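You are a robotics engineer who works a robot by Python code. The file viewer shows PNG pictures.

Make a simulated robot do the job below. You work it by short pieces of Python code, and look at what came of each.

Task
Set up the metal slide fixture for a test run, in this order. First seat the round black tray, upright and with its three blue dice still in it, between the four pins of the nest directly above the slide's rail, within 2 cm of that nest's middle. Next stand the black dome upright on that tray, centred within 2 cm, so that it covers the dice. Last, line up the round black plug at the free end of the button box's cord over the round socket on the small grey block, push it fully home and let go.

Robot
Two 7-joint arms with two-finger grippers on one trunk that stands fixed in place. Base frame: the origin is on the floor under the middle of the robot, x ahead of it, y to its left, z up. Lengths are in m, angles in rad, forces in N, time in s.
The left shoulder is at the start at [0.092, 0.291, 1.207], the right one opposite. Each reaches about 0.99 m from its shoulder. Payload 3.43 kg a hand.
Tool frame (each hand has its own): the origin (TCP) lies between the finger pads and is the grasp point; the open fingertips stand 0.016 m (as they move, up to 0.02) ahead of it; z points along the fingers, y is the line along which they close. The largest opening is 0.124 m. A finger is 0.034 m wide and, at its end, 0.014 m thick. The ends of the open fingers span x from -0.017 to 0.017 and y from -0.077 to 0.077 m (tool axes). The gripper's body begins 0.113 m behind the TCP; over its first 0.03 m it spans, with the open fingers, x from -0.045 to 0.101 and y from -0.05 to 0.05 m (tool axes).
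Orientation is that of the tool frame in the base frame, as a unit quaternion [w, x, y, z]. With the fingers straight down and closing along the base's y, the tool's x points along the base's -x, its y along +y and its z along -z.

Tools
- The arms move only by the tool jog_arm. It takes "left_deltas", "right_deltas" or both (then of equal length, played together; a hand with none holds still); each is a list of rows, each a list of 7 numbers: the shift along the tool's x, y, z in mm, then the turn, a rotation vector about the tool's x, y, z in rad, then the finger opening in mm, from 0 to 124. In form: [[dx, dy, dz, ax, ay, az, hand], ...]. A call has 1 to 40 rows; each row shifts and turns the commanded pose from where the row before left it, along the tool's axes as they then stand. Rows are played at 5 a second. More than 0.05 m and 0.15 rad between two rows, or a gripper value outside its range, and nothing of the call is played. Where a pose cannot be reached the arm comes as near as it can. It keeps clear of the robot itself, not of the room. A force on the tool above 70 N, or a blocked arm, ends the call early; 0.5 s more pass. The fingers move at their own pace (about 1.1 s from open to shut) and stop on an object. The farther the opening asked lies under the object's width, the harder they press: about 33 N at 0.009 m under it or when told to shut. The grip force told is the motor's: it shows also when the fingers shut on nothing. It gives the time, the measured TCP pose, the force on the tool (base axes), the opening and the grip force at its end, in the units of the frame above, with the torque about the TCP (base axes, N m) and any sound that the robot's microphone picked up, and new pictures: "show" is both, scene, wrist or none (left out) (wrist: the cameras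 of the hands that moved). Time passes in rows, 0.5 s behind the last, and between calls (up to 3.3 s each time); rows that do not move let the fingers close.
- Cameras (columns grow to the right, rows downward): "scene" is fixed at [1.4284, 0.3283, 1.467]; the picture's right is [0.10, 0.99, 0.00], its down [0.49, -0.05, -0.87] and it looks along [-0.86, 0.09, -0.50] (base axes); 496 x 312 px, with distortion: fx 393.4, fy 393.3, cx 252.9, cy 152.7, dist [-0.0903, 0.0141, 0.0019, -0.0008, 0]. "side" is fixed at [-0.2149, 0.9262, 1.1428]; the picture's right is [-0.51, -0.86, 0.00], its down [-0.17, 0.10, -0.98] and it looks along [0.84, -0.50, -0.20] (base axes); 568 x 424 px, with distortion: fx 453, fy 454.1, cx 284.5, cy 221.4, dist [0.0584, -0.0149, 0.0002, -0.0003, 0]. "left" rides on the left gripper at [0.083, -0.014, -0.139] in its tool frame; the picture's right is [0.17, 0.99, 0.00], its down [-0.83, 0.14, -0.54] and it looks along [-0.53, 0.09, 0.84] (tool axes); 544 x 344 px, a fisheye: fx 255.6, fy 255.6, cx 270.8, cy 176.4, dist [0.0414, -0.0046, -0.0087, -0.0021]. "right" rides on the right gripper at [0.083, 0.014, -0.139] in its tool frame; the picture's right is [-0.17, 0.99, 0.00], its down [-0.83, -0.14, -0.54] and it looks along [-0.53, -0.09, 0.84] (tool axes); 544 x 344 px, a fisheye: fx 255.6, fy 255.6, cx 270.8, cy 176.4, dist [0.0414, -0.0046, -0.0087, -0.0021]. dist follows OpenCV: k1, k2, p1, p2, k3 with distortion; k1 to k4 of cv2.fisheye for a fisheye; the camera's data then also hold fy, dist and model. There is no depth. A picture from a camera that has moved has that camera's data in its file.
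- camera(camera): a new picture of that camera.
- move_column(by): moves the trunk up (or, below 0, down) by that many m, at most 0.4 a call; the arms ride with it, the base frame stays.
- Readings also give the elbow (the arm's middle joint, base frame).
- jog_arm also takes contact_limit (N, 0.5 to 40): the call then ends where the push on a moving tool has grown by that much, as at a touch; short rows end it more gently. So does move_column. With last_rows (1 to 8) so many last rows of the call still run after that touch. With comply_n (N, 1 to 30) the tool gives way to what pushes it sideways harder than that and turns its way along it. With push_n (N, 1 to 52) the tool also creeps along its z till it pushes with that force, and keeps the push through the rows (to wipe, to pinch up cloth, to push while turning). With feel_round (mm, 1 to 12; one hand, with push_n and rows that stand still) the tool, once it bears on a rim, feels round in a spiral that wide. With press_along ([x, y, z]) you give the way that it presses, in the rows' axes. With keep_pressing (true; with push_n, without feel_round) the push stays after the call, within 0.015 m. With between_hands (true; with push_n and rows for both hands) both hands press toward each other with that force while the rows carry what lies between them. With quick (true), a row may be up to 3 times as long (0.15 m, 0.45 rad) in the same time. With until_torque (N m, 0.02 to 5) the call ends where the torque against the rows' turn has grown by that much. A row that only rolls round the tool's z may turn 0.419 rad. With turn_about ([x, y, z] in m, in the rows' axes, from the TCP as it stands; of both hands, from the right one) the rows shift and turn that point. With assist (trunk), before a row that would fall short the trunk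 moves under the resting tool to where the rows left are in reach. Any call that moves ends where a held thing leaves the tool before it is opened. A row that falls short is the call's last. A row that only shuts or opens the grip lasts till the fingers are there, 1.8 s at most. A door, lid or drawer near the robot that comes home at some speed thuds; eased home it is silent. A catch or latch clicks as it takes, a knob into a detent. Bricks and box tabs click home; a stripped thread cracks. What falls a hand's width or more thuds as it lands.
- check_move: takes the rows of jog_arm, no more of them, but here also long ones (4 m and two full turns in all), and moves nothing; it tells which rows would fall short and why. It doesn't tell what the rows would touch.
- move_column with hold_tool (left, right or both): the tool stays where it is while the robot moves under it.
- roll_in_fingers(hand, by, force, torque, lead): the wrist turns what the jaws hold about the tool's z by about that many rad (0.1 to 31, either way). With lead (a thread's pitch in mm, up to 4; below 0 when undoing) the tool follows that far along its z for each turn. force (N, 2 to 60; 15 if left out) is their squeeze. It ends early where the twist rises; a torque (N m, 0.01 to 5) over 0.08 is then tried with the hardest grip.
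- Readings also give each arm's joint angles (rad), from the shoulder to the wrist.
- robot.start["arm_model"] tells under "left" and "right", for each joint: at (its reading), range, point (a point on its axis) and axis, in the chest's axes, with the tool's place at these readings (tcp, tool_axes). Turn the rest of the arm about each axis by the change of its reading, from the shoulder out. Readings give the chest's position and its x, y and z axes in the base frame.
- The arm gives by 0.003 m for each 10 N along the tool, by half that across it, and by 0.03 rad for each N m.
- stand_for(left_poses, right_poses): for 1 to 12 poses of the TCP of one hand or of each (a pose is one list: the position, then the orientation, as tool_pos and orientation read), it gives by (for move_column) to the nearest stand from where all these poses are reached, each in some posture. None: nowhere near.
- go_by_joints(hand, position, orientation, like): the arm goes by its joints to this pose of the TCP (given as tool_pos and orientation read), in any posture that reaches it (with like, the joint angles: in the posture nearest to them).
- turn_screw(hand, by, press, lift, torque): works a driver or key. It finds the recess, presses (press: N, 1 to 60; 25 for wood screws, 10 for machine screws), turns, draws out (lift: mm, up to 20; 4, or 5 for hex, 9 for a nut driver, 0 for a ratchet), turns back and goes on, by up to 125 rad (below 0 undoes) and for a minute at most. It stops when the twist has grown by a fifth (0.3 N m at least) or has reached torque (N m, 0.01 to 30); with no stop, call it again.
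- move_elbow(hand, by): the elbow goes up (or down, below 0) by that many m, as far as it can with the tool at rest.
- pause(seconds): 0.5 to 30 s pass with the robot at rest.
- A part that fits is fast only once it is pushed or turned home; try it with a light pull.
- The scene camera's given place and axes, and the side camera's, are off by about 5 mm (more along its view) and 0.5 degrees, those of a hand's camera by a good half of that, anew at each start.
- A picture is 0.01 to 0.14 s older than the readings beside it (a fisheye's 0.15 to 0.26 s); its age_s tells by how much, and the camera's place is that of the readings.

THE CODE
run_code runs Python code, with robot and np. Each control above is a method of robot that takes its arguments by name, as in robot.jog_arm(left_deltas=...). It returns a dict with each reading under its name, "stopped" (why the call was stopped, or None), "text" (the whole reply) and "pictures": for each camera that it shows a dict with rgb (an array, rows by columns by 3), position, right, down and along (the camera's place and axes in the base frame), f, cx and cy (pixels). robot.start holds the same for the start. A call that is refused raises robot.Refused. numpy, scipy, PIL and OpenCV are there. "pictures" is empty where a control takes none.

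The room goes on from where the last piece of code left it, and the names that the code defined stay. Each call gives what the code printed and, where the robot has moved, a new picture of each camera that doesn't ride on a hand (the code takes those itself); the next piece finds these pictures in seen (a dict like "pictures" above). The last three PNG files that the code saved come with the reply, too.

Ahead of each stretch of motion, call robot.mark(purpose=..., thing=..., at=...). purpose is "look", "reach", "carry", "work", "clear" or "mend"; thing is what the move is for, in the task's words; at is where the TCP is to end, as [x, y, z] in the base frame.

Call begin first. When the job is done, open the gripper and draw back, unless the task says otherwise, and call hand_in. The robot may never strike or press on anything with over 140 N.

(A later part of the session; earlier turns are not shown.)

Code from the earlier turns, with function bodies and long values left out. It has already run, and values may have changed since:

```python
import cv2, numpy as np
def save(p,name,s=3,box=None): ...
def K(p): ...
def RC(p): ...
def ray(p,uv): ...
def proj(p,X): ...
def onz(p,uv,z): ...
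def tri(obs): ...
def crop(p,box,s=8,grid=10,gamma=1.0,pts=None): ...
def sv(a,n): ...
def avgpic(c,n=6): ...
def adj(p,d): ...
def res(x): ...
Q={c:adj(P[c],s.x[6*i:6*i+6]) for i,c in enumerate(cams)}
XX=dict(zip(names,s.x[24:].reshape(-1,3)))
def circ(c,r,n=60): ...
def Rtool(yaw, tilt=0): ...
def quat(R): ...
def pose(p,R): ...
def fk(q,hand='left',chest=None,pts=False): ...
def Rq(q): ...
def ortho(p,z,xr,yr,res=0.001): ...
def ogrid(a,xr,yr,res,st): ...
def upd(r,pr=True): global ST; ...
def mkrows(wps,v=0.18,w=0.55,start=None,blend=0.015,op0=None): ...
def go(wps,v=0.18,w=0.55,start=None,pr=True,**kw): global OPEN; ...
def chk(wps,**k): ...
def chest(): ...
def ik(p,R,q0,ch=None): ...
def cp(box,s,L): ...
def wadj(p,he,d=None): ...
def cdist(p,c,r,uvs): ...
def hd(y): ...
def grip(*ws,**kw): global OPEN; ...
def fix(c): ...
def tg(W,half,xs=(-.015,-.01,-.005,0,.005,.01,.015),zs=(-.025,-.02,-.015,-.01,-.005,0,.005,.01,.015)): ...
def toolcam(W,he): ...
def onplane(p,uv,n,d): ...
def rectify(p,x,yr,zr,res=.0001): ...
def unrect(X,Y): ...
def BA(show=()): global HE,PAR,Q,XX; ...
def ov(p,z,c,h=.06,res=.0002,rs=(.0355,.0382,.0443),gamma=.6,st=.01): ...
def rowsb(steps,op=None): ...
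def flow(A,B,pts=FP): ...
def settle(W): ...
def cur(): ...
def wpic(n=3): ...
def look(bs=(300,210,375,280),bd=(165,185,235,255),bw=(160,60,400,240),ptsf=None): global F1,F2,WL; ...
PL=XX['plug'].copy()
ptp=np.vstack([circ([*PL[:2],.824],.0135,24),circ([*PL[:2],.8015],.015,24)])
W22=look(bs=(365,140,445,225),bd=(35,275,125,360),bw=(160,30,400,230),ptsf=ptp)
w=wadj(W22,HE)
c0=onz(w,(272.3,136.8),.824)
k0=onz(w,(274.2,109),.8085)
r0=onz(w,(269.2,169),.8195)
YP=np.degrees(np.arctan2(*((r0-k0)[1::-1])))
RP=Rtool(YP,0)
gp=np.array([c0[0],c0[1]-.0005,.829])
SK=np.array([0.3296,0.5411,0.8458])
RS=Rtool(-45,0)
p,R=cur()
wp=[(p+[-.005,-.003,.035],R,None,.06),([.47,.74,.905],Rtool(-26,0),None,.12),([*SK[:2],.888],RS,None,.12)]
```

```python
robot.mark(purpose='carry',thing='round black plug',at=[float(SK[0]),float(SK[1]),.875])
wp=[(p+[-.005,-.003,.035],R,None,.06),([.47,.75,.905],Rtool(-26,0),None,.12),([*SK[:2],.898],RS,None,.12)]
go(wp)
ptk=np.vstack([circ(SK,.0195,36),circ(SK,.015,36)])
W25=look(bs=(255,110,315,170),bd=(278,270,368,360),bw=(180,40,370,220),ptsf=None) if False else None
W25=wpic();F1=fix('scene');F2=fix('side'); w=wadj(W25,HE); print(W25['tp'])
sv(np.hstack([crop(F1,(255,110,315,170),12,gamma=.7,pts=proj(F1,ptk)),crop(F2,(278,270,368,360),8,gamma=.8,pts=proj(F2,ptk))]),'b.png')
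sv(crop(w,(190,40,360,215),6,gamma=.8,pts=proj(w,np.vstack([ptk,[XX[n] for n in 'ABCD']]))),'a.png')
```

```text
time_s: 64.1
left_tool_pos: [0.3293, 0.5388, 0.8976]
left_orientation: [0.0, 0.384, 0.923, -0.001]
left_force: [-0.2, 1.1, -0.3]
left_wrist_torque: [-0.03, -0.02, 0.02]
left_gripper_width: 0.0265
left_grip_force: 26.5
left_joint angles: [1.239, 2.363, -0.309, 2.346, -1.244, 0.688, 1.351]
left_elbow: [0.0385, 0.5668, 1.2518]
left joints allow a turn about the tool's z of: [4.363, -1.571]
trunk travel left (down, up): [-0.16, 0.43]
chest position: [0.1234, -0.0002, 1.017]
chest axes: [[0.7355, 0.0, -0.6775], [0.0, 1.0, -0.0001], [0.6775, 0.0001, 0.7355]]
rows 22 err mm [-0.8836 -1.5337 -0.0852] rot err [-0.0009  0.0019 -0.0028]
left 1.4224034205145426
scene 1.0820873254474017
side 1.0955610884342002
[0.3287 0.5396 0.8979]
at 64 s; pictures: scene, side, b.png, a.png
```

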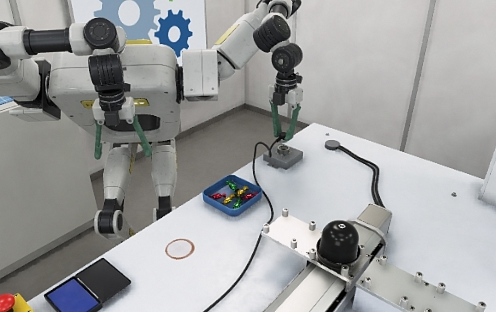

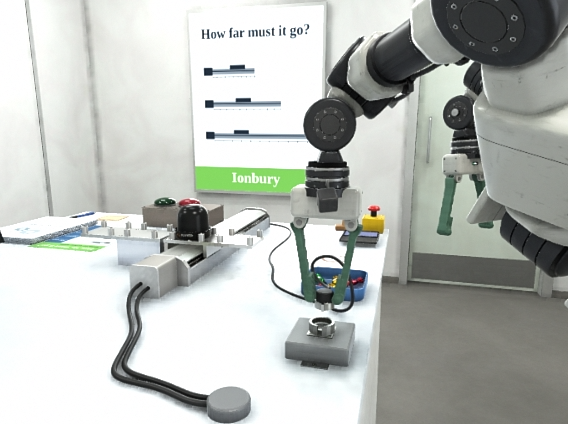

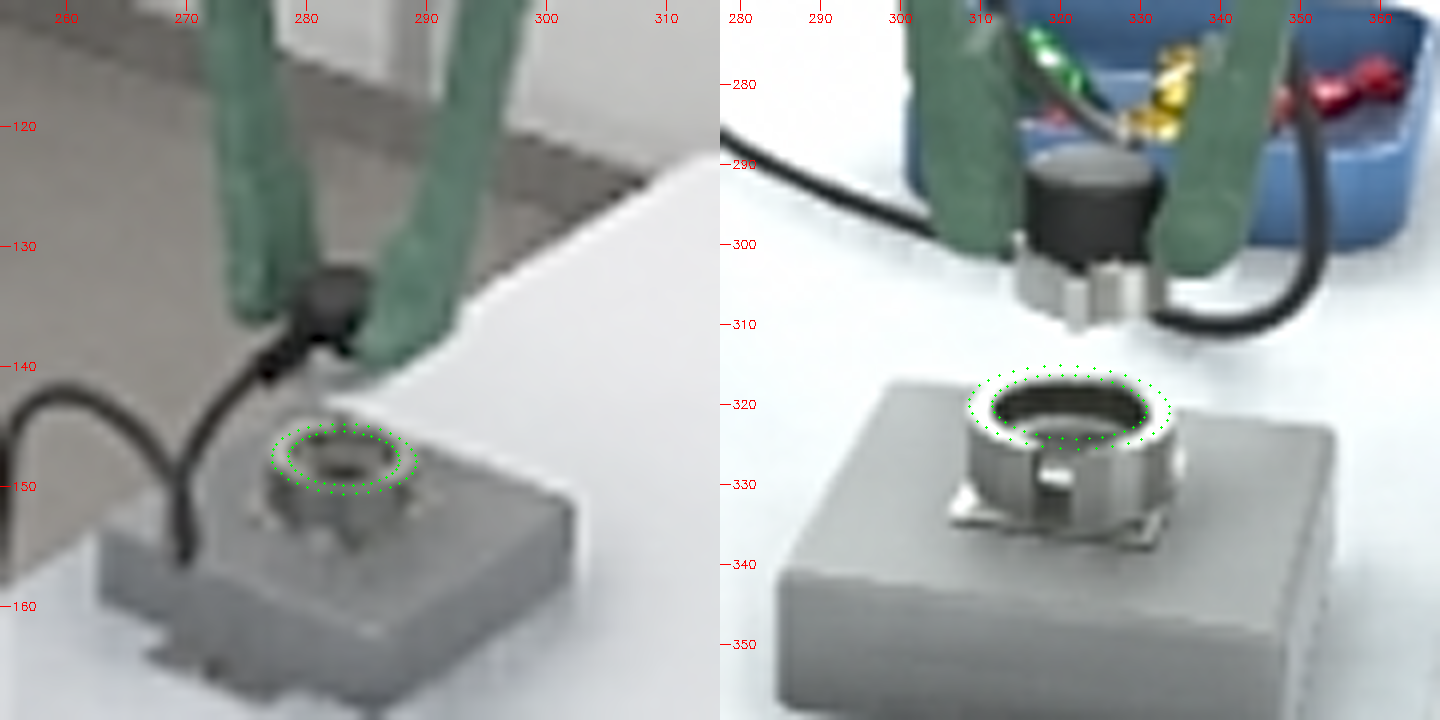

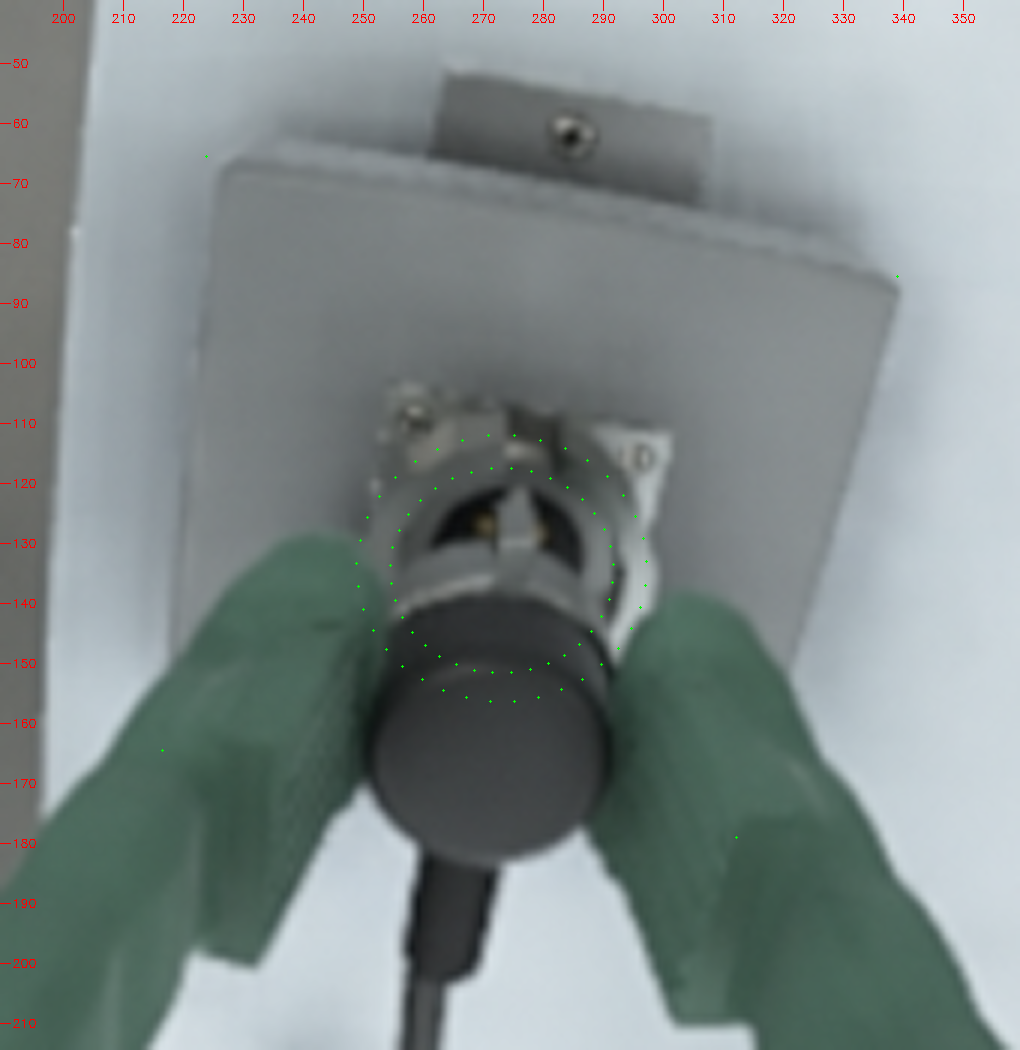

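```python
def enh(a,lo,hi): return (np.clip((a.astype(float)-lo)/(hi-lo),0,1)*255).astype(np.uint8)
sv(enh(crop(w,(240,95,310,190),11,gamma=1),20,180),'a.png')
sv(np.hstack([crop(F1,(268,125,298,160),24,5,gamma=.8),crop(F2,(303,283,343,343),14,5,gamma=1.2)]),'b.png')
sv(np.hstack([enh(ov(Q['left'],.8458,SK,h=.03,res=.0001,rs=(.015,.0195),gamma=1,st=.005),20,180),enh(ov(w,.8458,SK,h=.03,res=.0001,rs=(.015,.0195),gamma=1,st=.005),20,180),enh(ov(w,.828,SK,h=.075,res=.00025,rs=(.0195,.066),gamma=1,st=.01),20,180)]),'c.png')
```

```text
at 64 s; pictures: a.png, b.png, c.png
```

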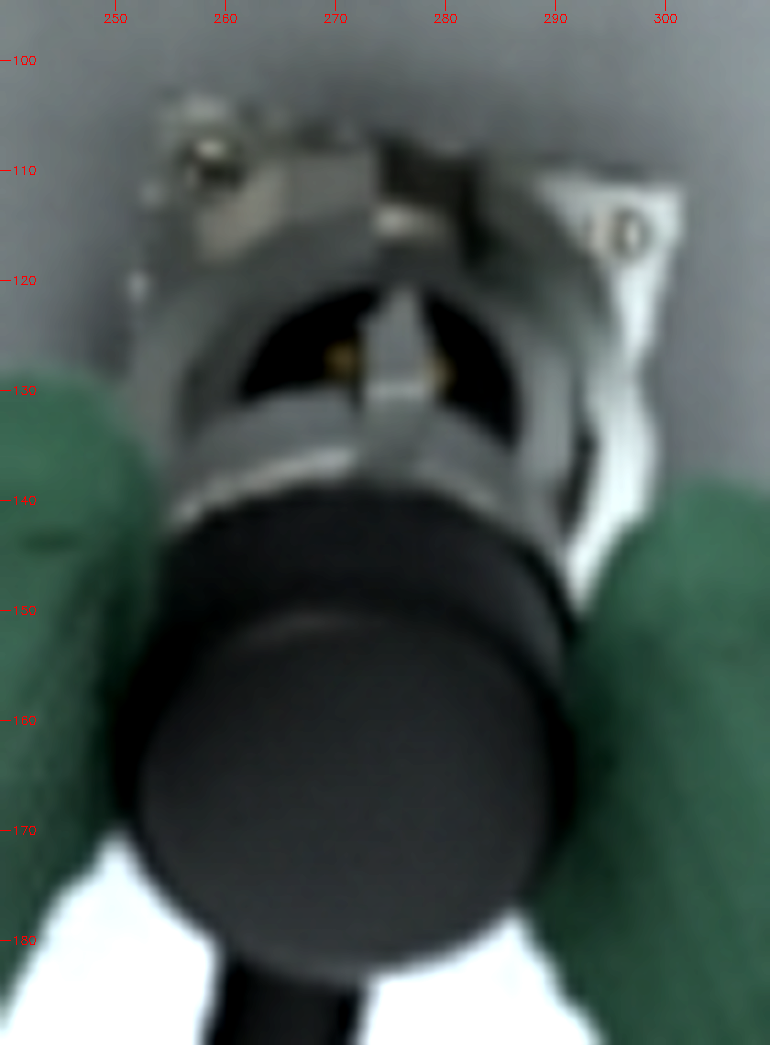

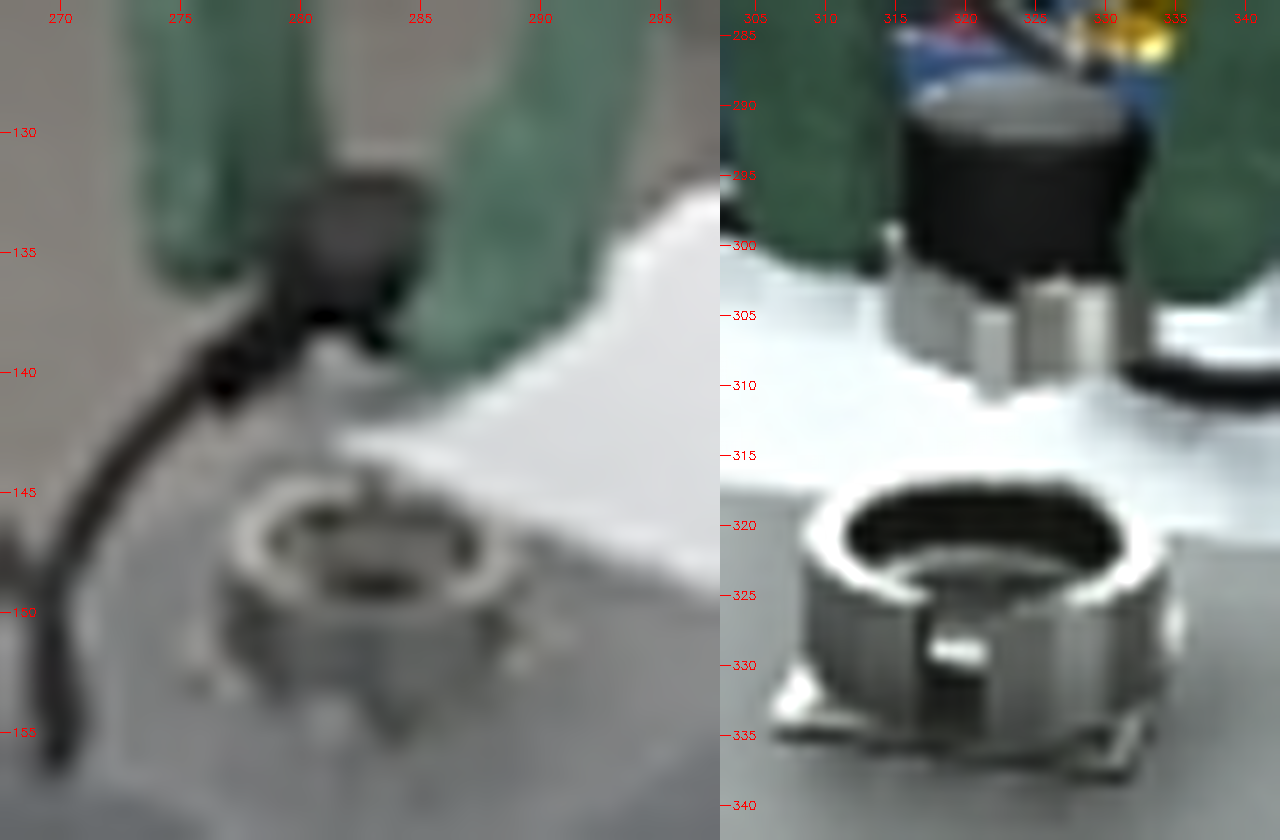

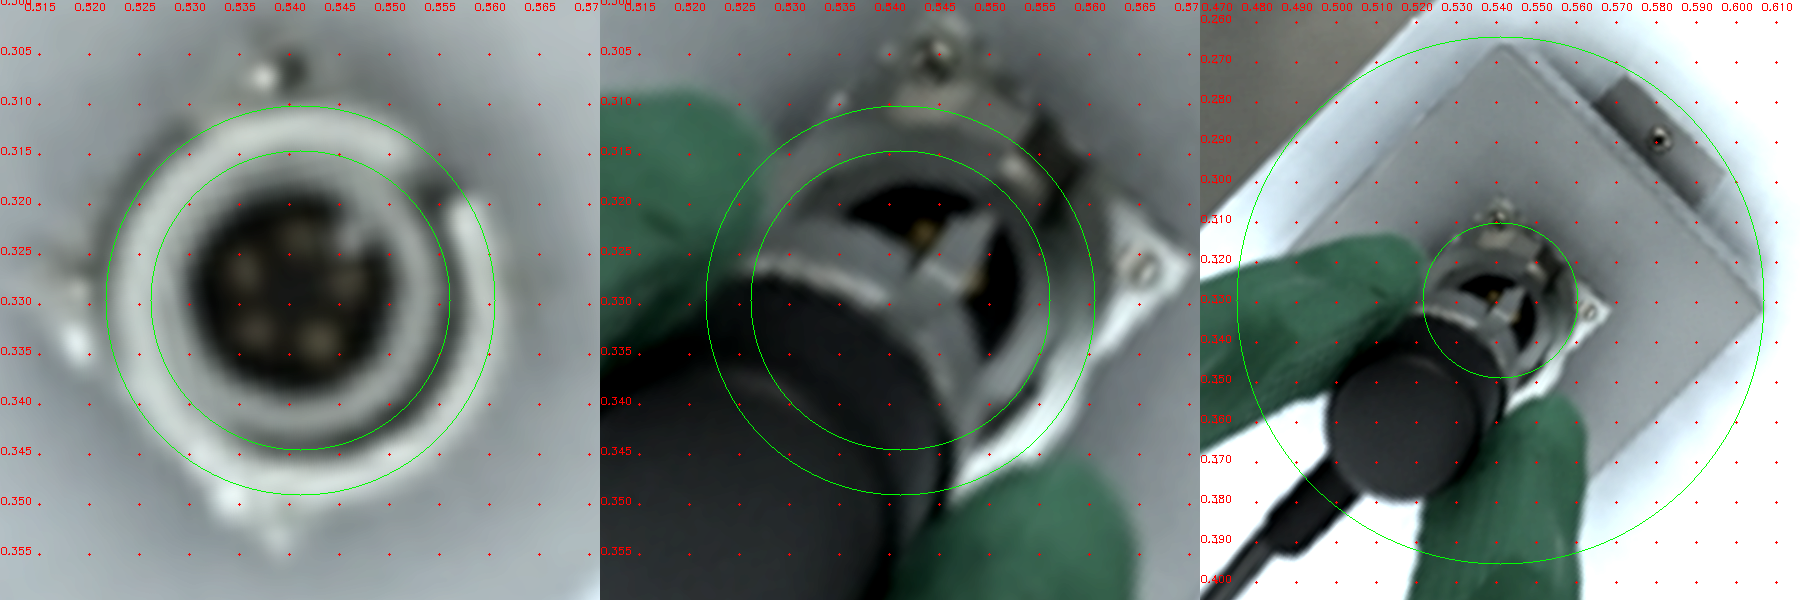

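```python
p,R=cur()
go([(p+[.0027,.0018,-.012],RS,None,.04),(p+[.0027,.0018,-.0215],RS,None,.025)])
def look2():
    global F1,F2,w
    W=wpic();F1=fix('scene');F2=fix('side'); w=wadj(W,HE); print(W['tp'])
    sv(enh(crop(w,(225,105,325,200),10,gamma=1),10,200),'a.png')
    sv(np.hstack([crop(F1,(268,128,298,163),24,5,gamma=.8),crop(F2,(298,296,346,338),20,5,gamma=1.1)]),'b.png')
    return W
W26=look2()
sv(enh(ov(w,.828,SK,h=.075,res=.00015,rs=(.0195,.066),gamma=1,st=.01),20,180),'c.png')
```

```text
time_s: 65.5
left_tool_pos: [0.3315, 0.5408, 0.8756]
left_orientation: [-0.001, 0.383, 0.924, -0.001]
left_force: [0.3, -0.1, -0.8]
left_wrist_torque: [0.05, 0.0, 0.04]
left_gripper_width: 0.0265
left_grip_force: 26.5
left_joint angles: [1.23, 2.321, -0.342, 2.363, -1.23, 0.625, 1.372]
left_elbow: [0.0469, 0.5798, 1.2447]
left joints allow a turn about the tool's z of: [4.363, -1.571]
trunk travel left (down, up): [-0.16, 0.43]
chest position: [0.1232, -0.0003, 1.0171]
chest axes: [[0.7357, 0.0, -0.6774], [0.0, 1.0, 0.0], [0.6774, 0.0, 0.7357]]
rows 6 err mm [ 0.573  -0.4856  0.8008] rot err [-0.0022  0.0013 -0.003 ]
left 3.667199421505518
scene 1.0836549477346267
side 1.0988564457912133
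[0.332  0.5409 0.8772]
at 66 s; pictures: scene, side, a.png, b.png, c.png
```

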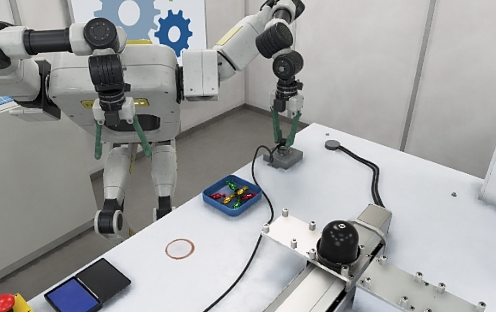

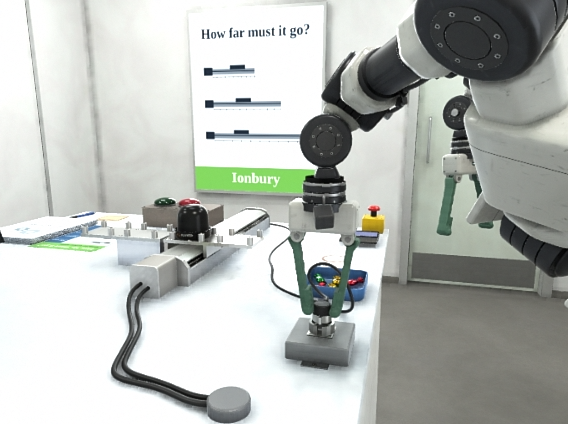

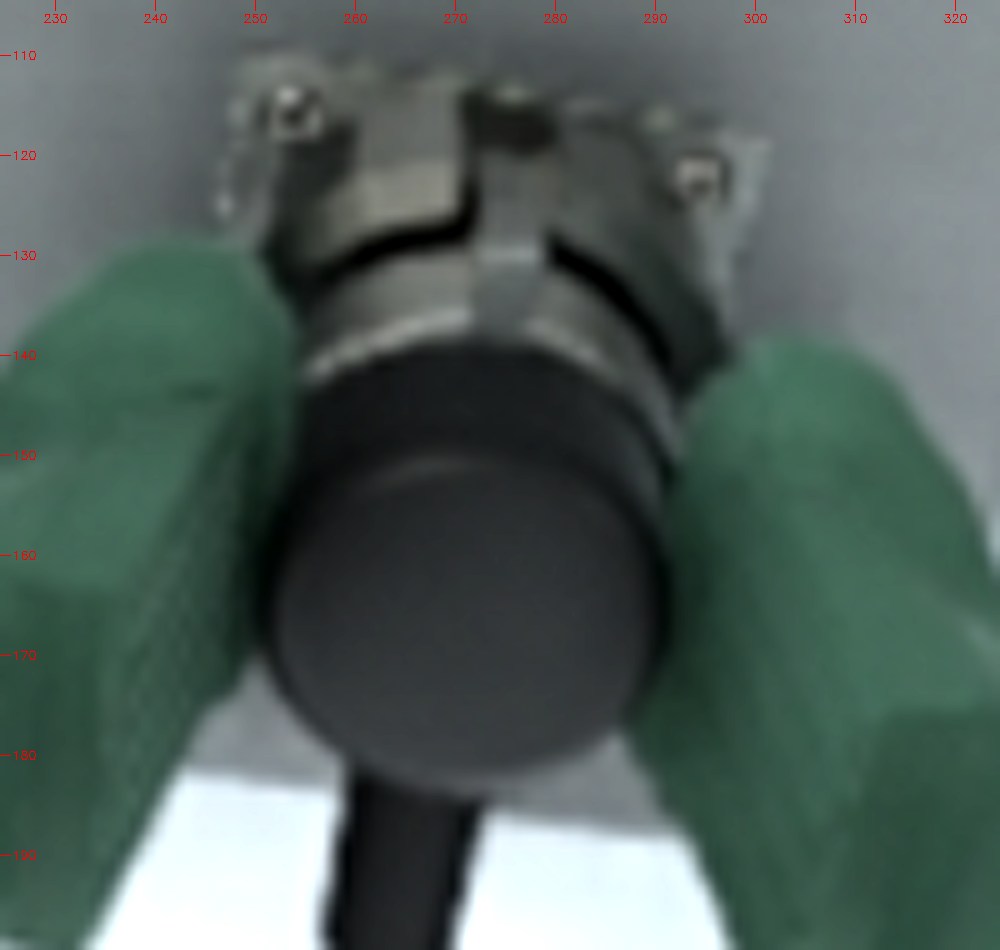

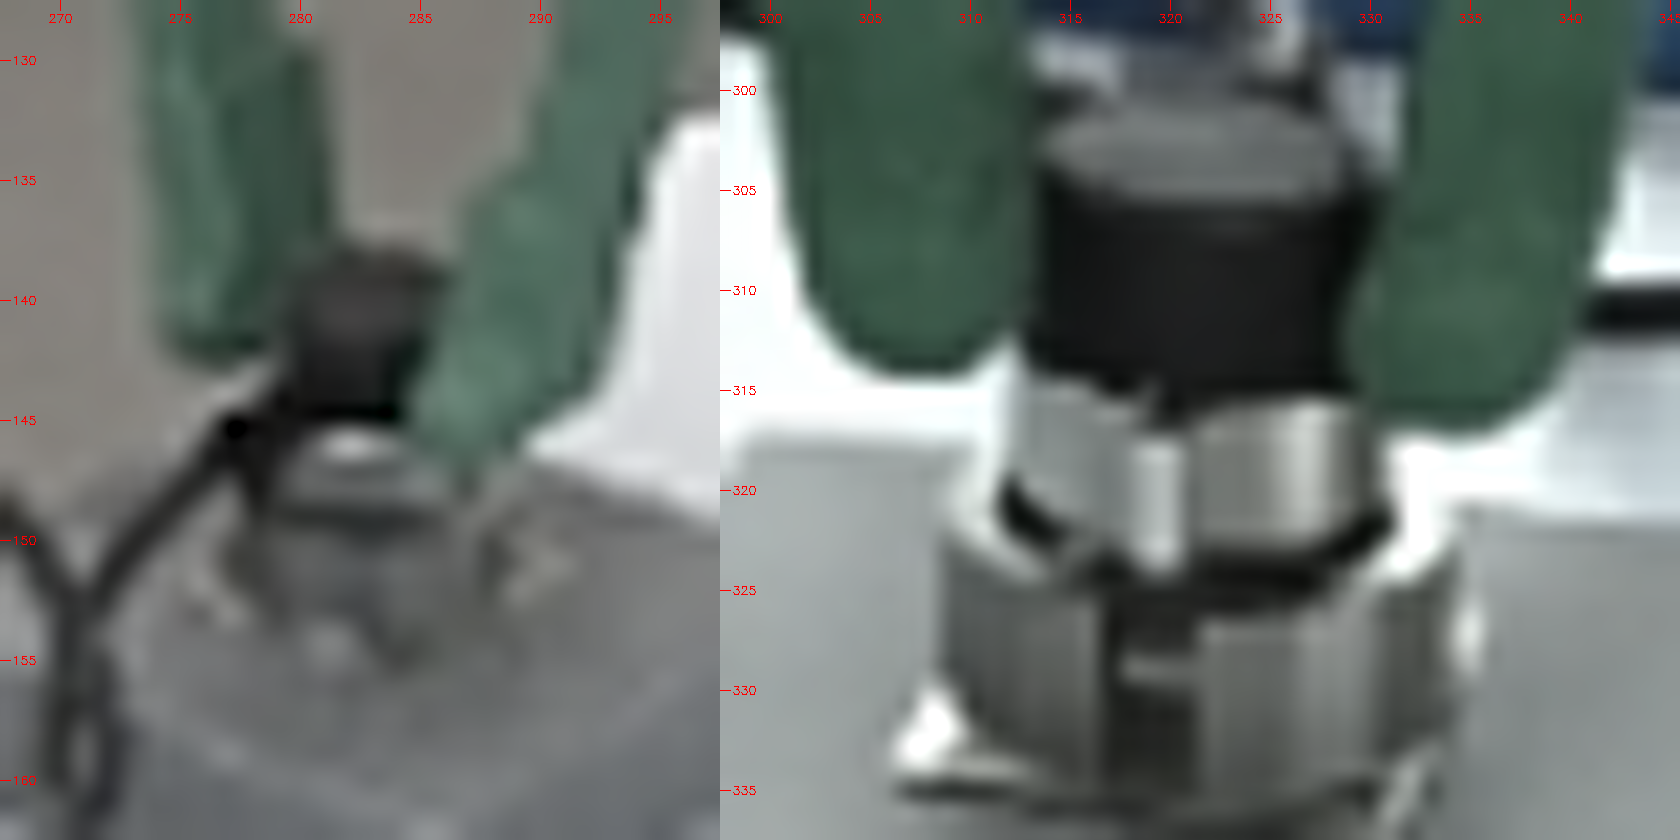

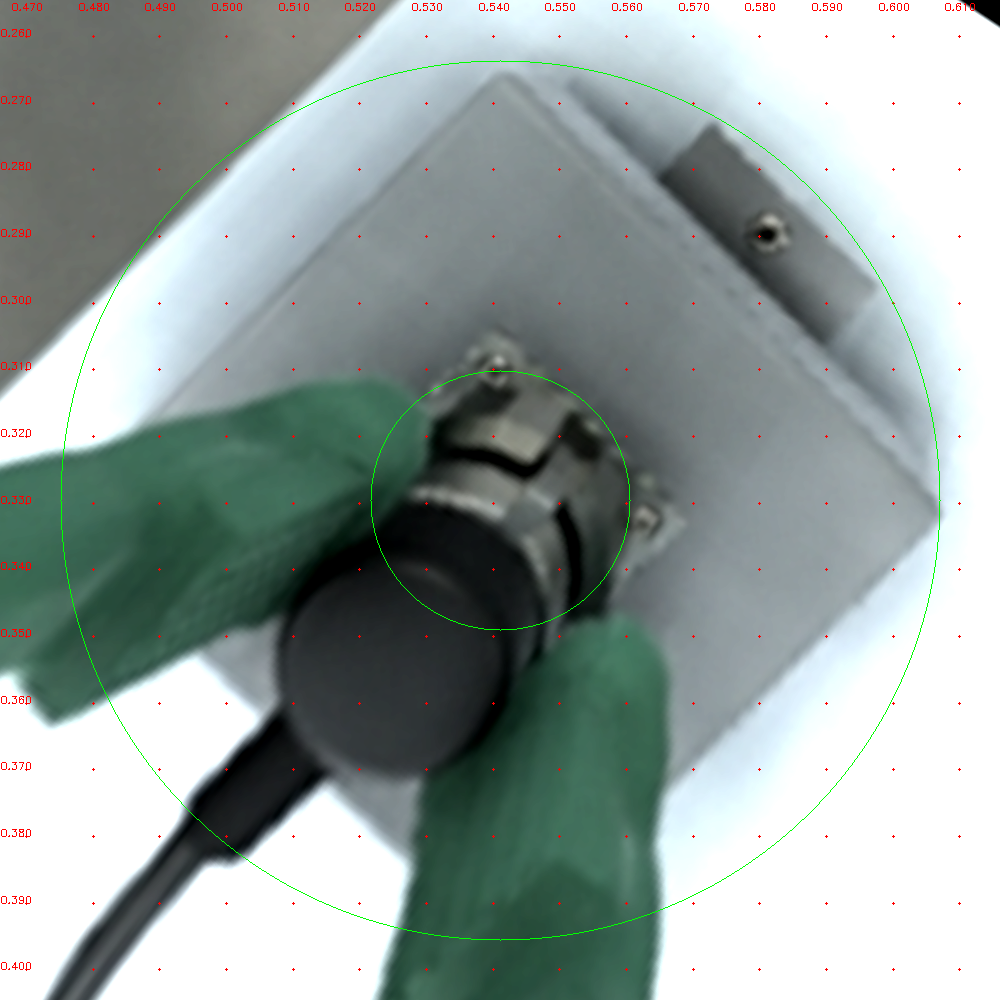

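```python
robot.mark(purpose='work',thing='round black plug',at=[.3315,.541,.864])
r=upd(robot.jog_arm(left_deltas=rowsb([[0,0,-.001]]*14),contact_limit=4))
W27=look2()
```

```text
time_s: 67.2
left_tool_pos: [0.332, 0.5412, 0.8723]
left_orientation: [-0.001, 0.383, 0.924, -0.001]
left_force: [-0.7, 0.3, 0.9]
left_wrist_torque: [0.01, -0.05, 0.0]
left_gripper_width: 0.0265
left_grip_force: 25.8
left_joint angles: [1.23, 2.316, -0.347, 2.365, -1.227, 0.616, 1.374]
left_elbow: [0.0466, 0.5783, 1.2392]
left joints allow a turn about the tool's z of: [4.363, -1.571]
trunk travel left (down, up): [-0.16, 0.431]
chest position: [0.1231, -0.0003, 1.0171]
chest axes: [[0.7357, 0.0, -0.6773], [0.0, 1.0, 0.0], [0.6773, 0.0, 0.7357]]
stopped in row 6 (left hand): the force on the tool changed by as much as was asked; the commanded pose now lies on the row's line, as far along as the tool got
left 3.489391927724875
scene 1.0809583029158665
side 1.0988639141013548
[0.3323 0.543  0.8739]
at 67 s; pictures: scene, side, a.png, b.png
```

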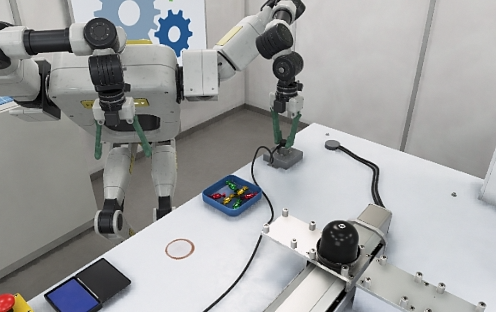

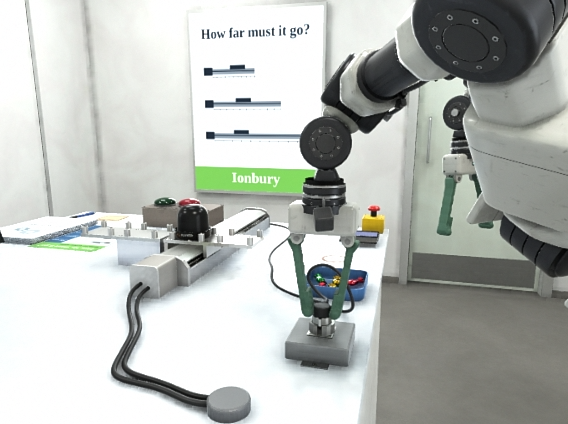

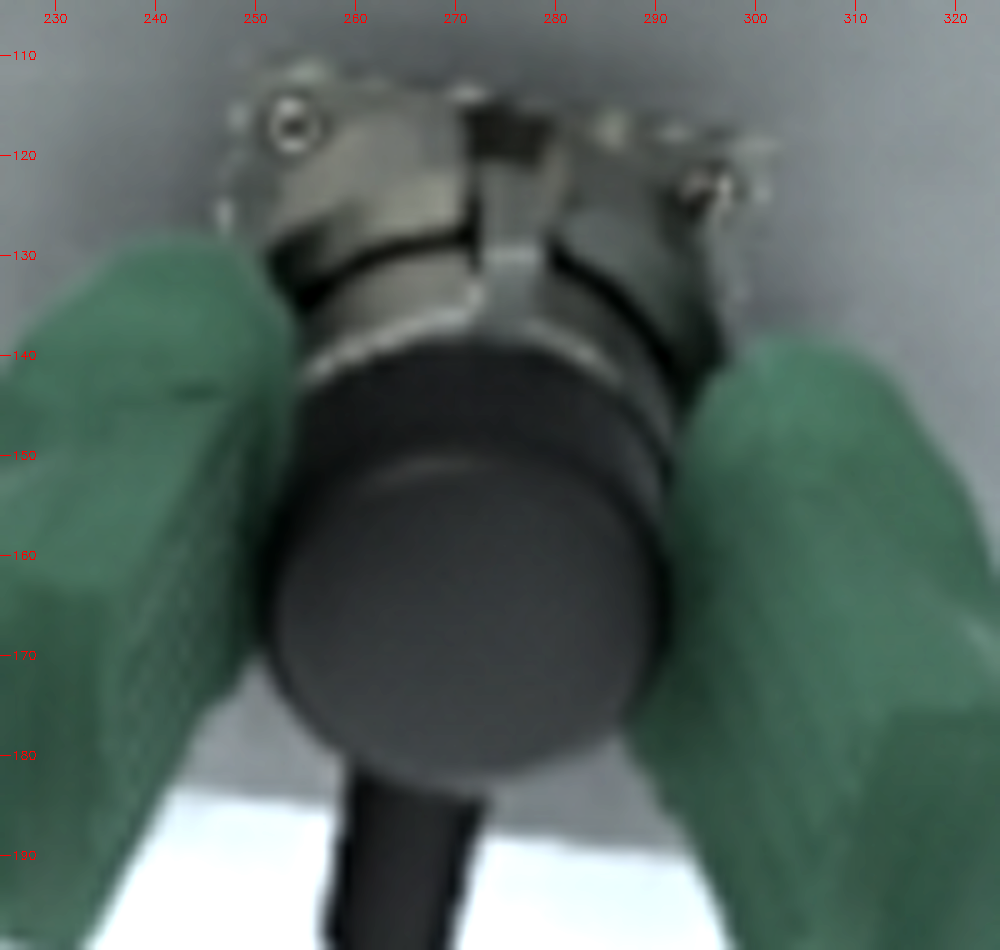

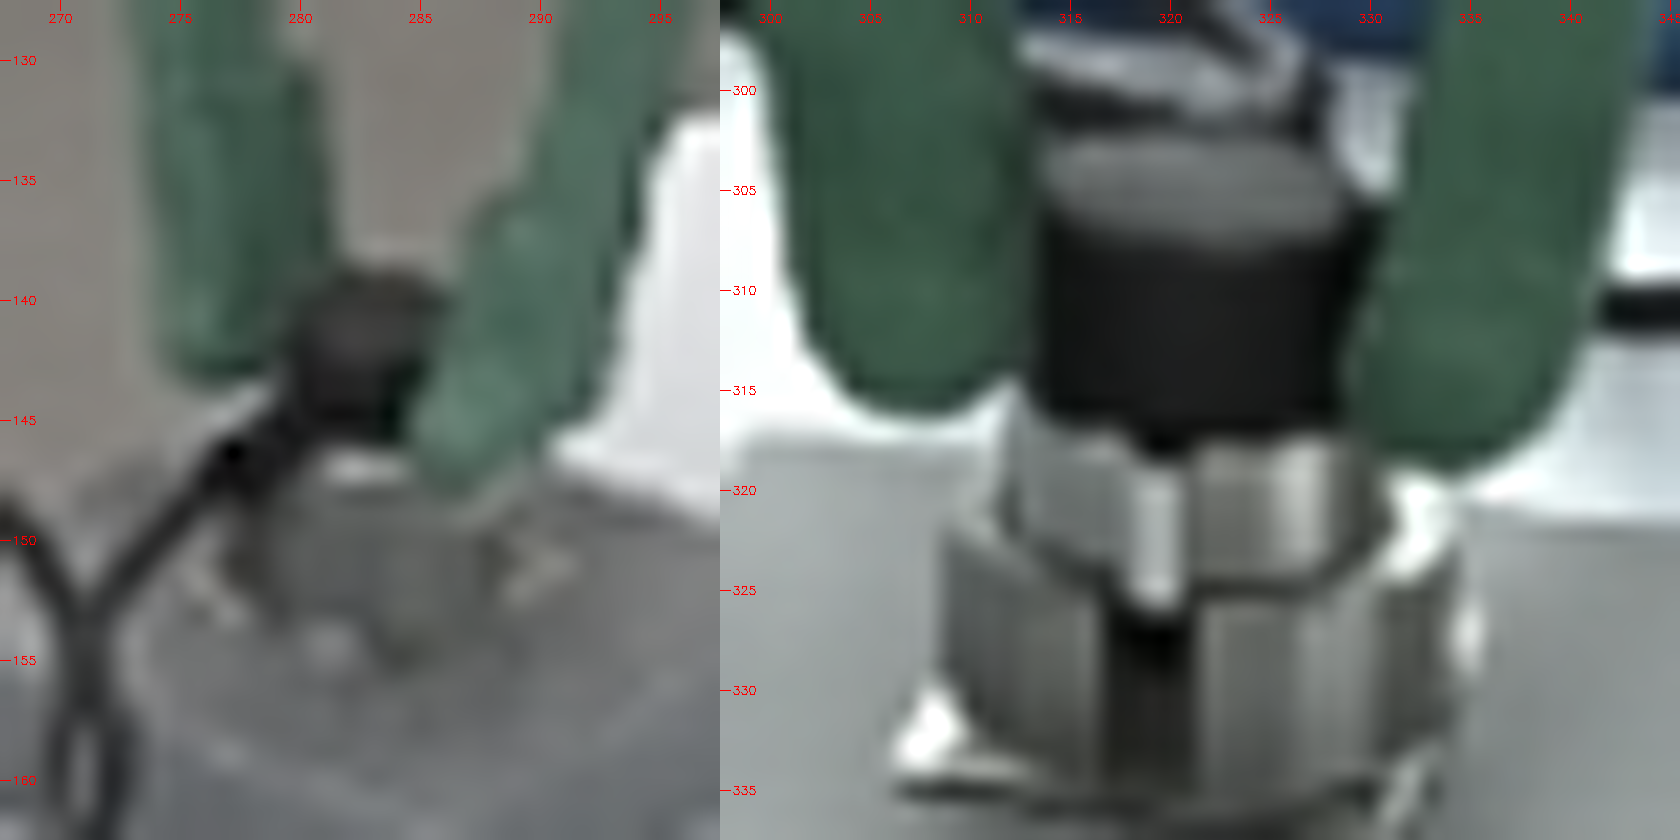

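```python
r=upd(robot.jog_arm(left_deltas=rowsb([hd(145)*.0004,hd(145)*.0003,[0,0,-.0005]]+[[0,0,-.001]]*11),contact_limit=4))
W28=look2()
```

```text
time_s: 70.3
left_tool_pos: [0.3316, 0.5421, 0.8665]
left_orientation: [-0.001, 0.383, 0.924, -0.001]
left_force: [-1.0, -0.8, 0.9]
left_wrist_torque: [0.03, 0.0, 0.05]
left_gripper_width: 0.0265
left_grip_force: 26.2
left_joint angles: [1.232, 2.306, -0.363, 2.372, -1.225, 0.597, 1.377]
left_elbow: [0.0478, 0.5822, 1.2353]
left joints allow a turn about the tool's z of: [4.363, -1.571]
trunk travel left (down, up): [-0.16, 0.431]
chest position: [0.1231, -0.0004, 1.0171]
chest axes: [[0.7357, 0.0, -0.6773], [0.0, 1.0, 0.0001], [0.6773, 0.0, 0.7357]]
stopped in row 13 (left hand): the force on the tool changed by as much as was asked; the commanded pose now lies on the row's line, as far along as the tool got
left 2.2789095134929642
scene 1.0838578002613788
side 1.0981620453319219
[0.3314 0.542  0.8673]
at 70 s; pictures: scene, side, a.png, b.png
```

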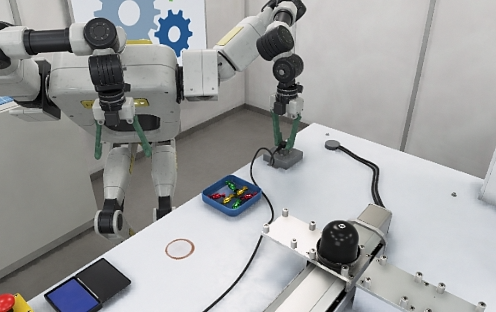

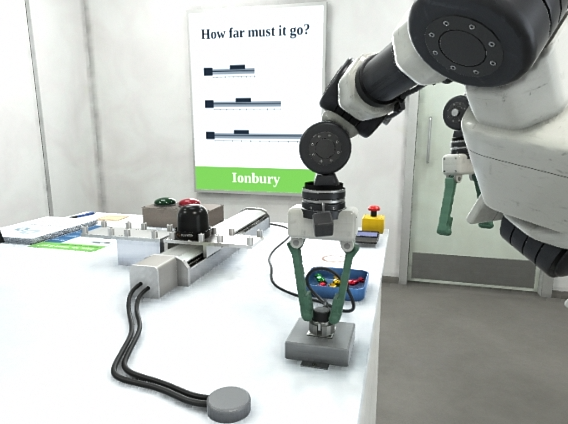

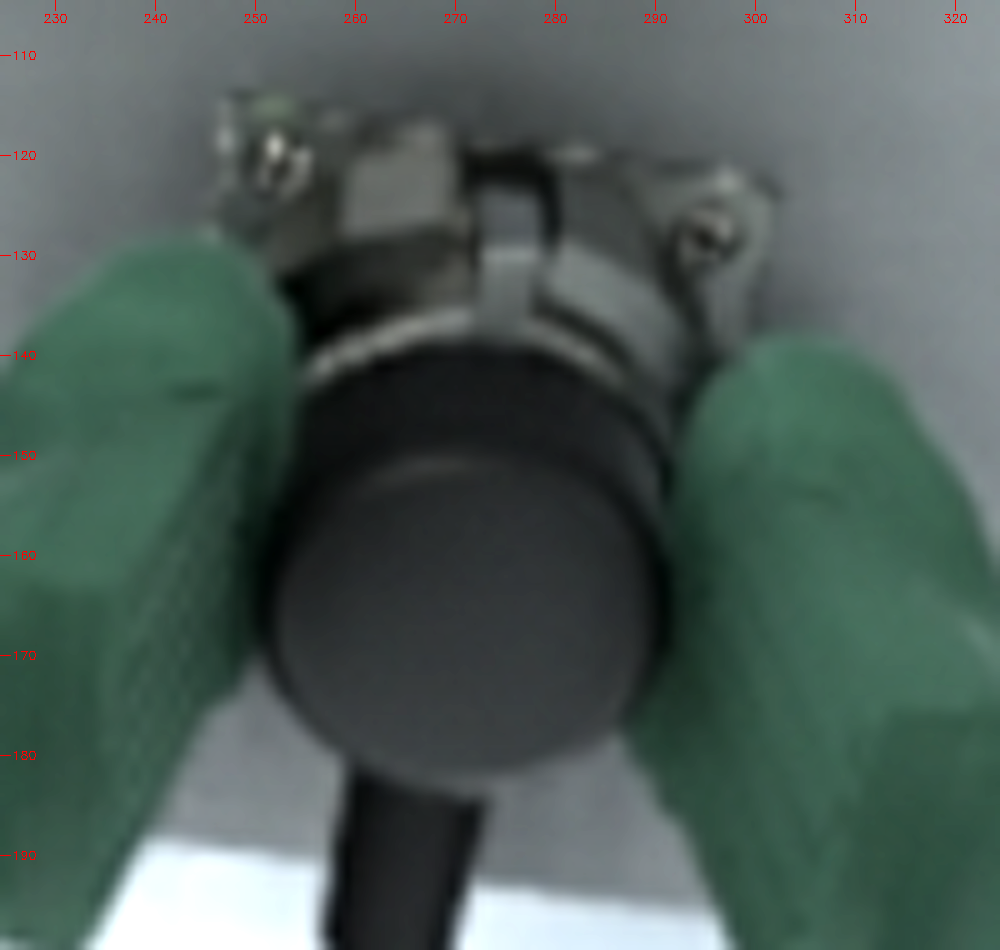

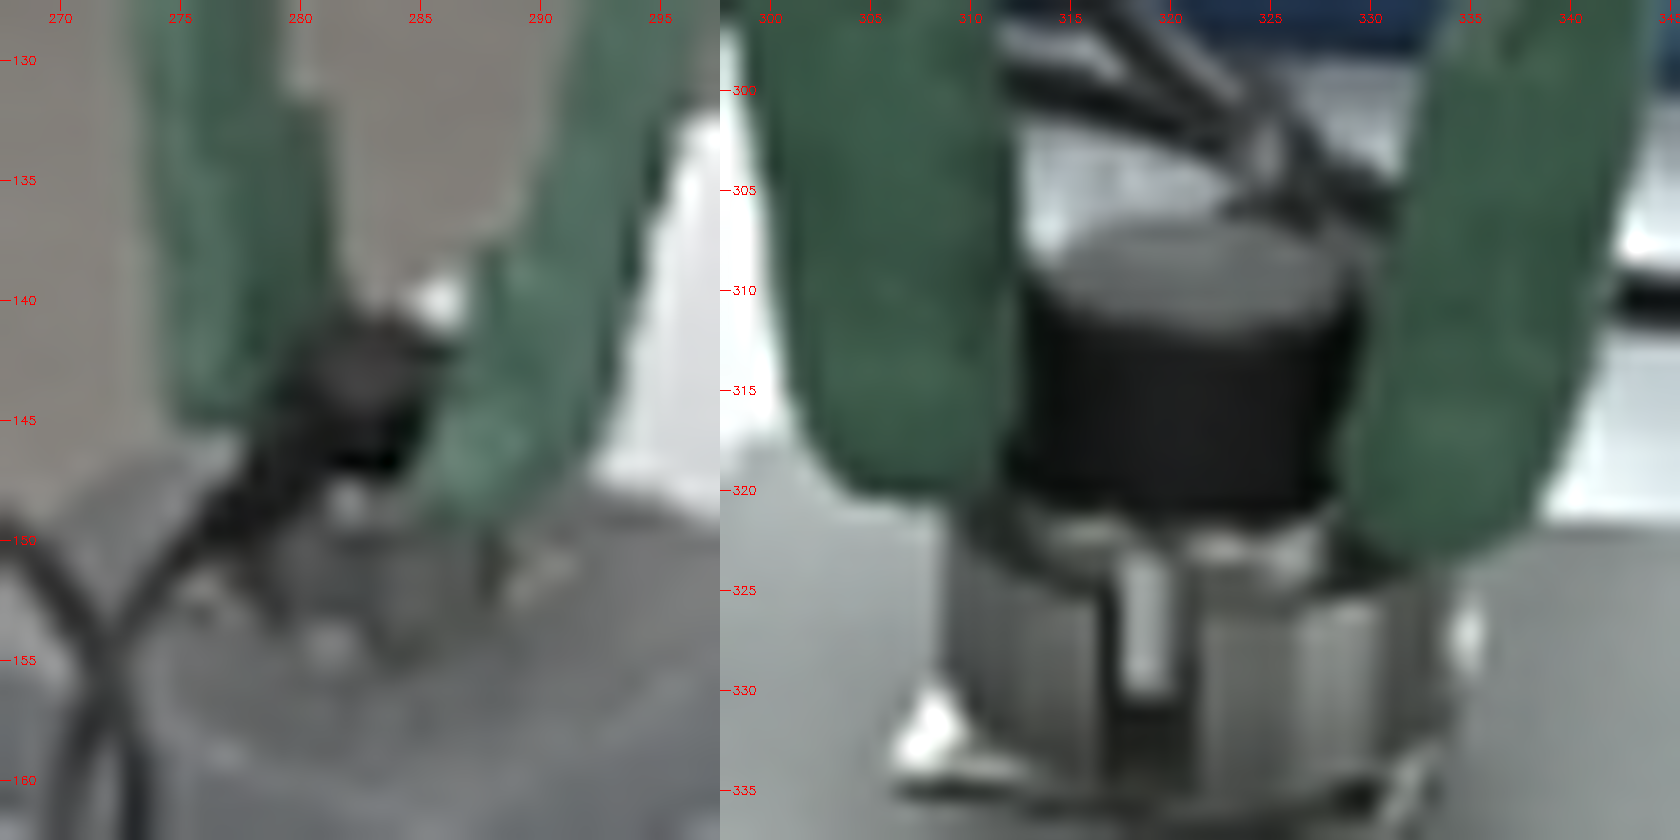

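```python
r=upd(robot.jog_arm(left_deltas=rowsb([[0,0,-.001]]*12),contact_limit=20))
W29=look2()
```

```text
time_s: 72.9
left_tool_pos: [0.3322, 0.5411, 0.8658]
left_orientation: [0.001, 0.383, 0.924, 0.001]
left_force: [-1.0, 1.4, 2.6]
left_wrist_torque: [0.05, -0.04, -0.03]
left_gripper_width: 0.0265
left_grip_force: 26.8
left_joint angles: [1.237, 2.304, -0.365, 2.377, -1.223, 0.592, 1.381]
left_elbow: [0.0481, 0.5815, 1.2355]
left joints allow a turn about the tool's z of: [4.363, -1.571]
trunk travel left (down, up): [-0.16, 0.431]
chest position: [0.123, -0.0004, 1.017]
chest axes: [[0.7357, 0.0001, -0.6773], [0.0, 1.0, 0.0001], [0.6773, -0.0001, 0.7357]]
heard: snap
stopped in row 11 (left hand): the force on the tool changed by as much as was asked; the commanded pose now lies on the row's line, as far along as the tool got
left 3.088638362733484
scene 1.080965770323171
side 1.098089617099907
[0.332  0.5433 0.867 ]
at 73 s; pictures: scene, side, a.png, b.png
```

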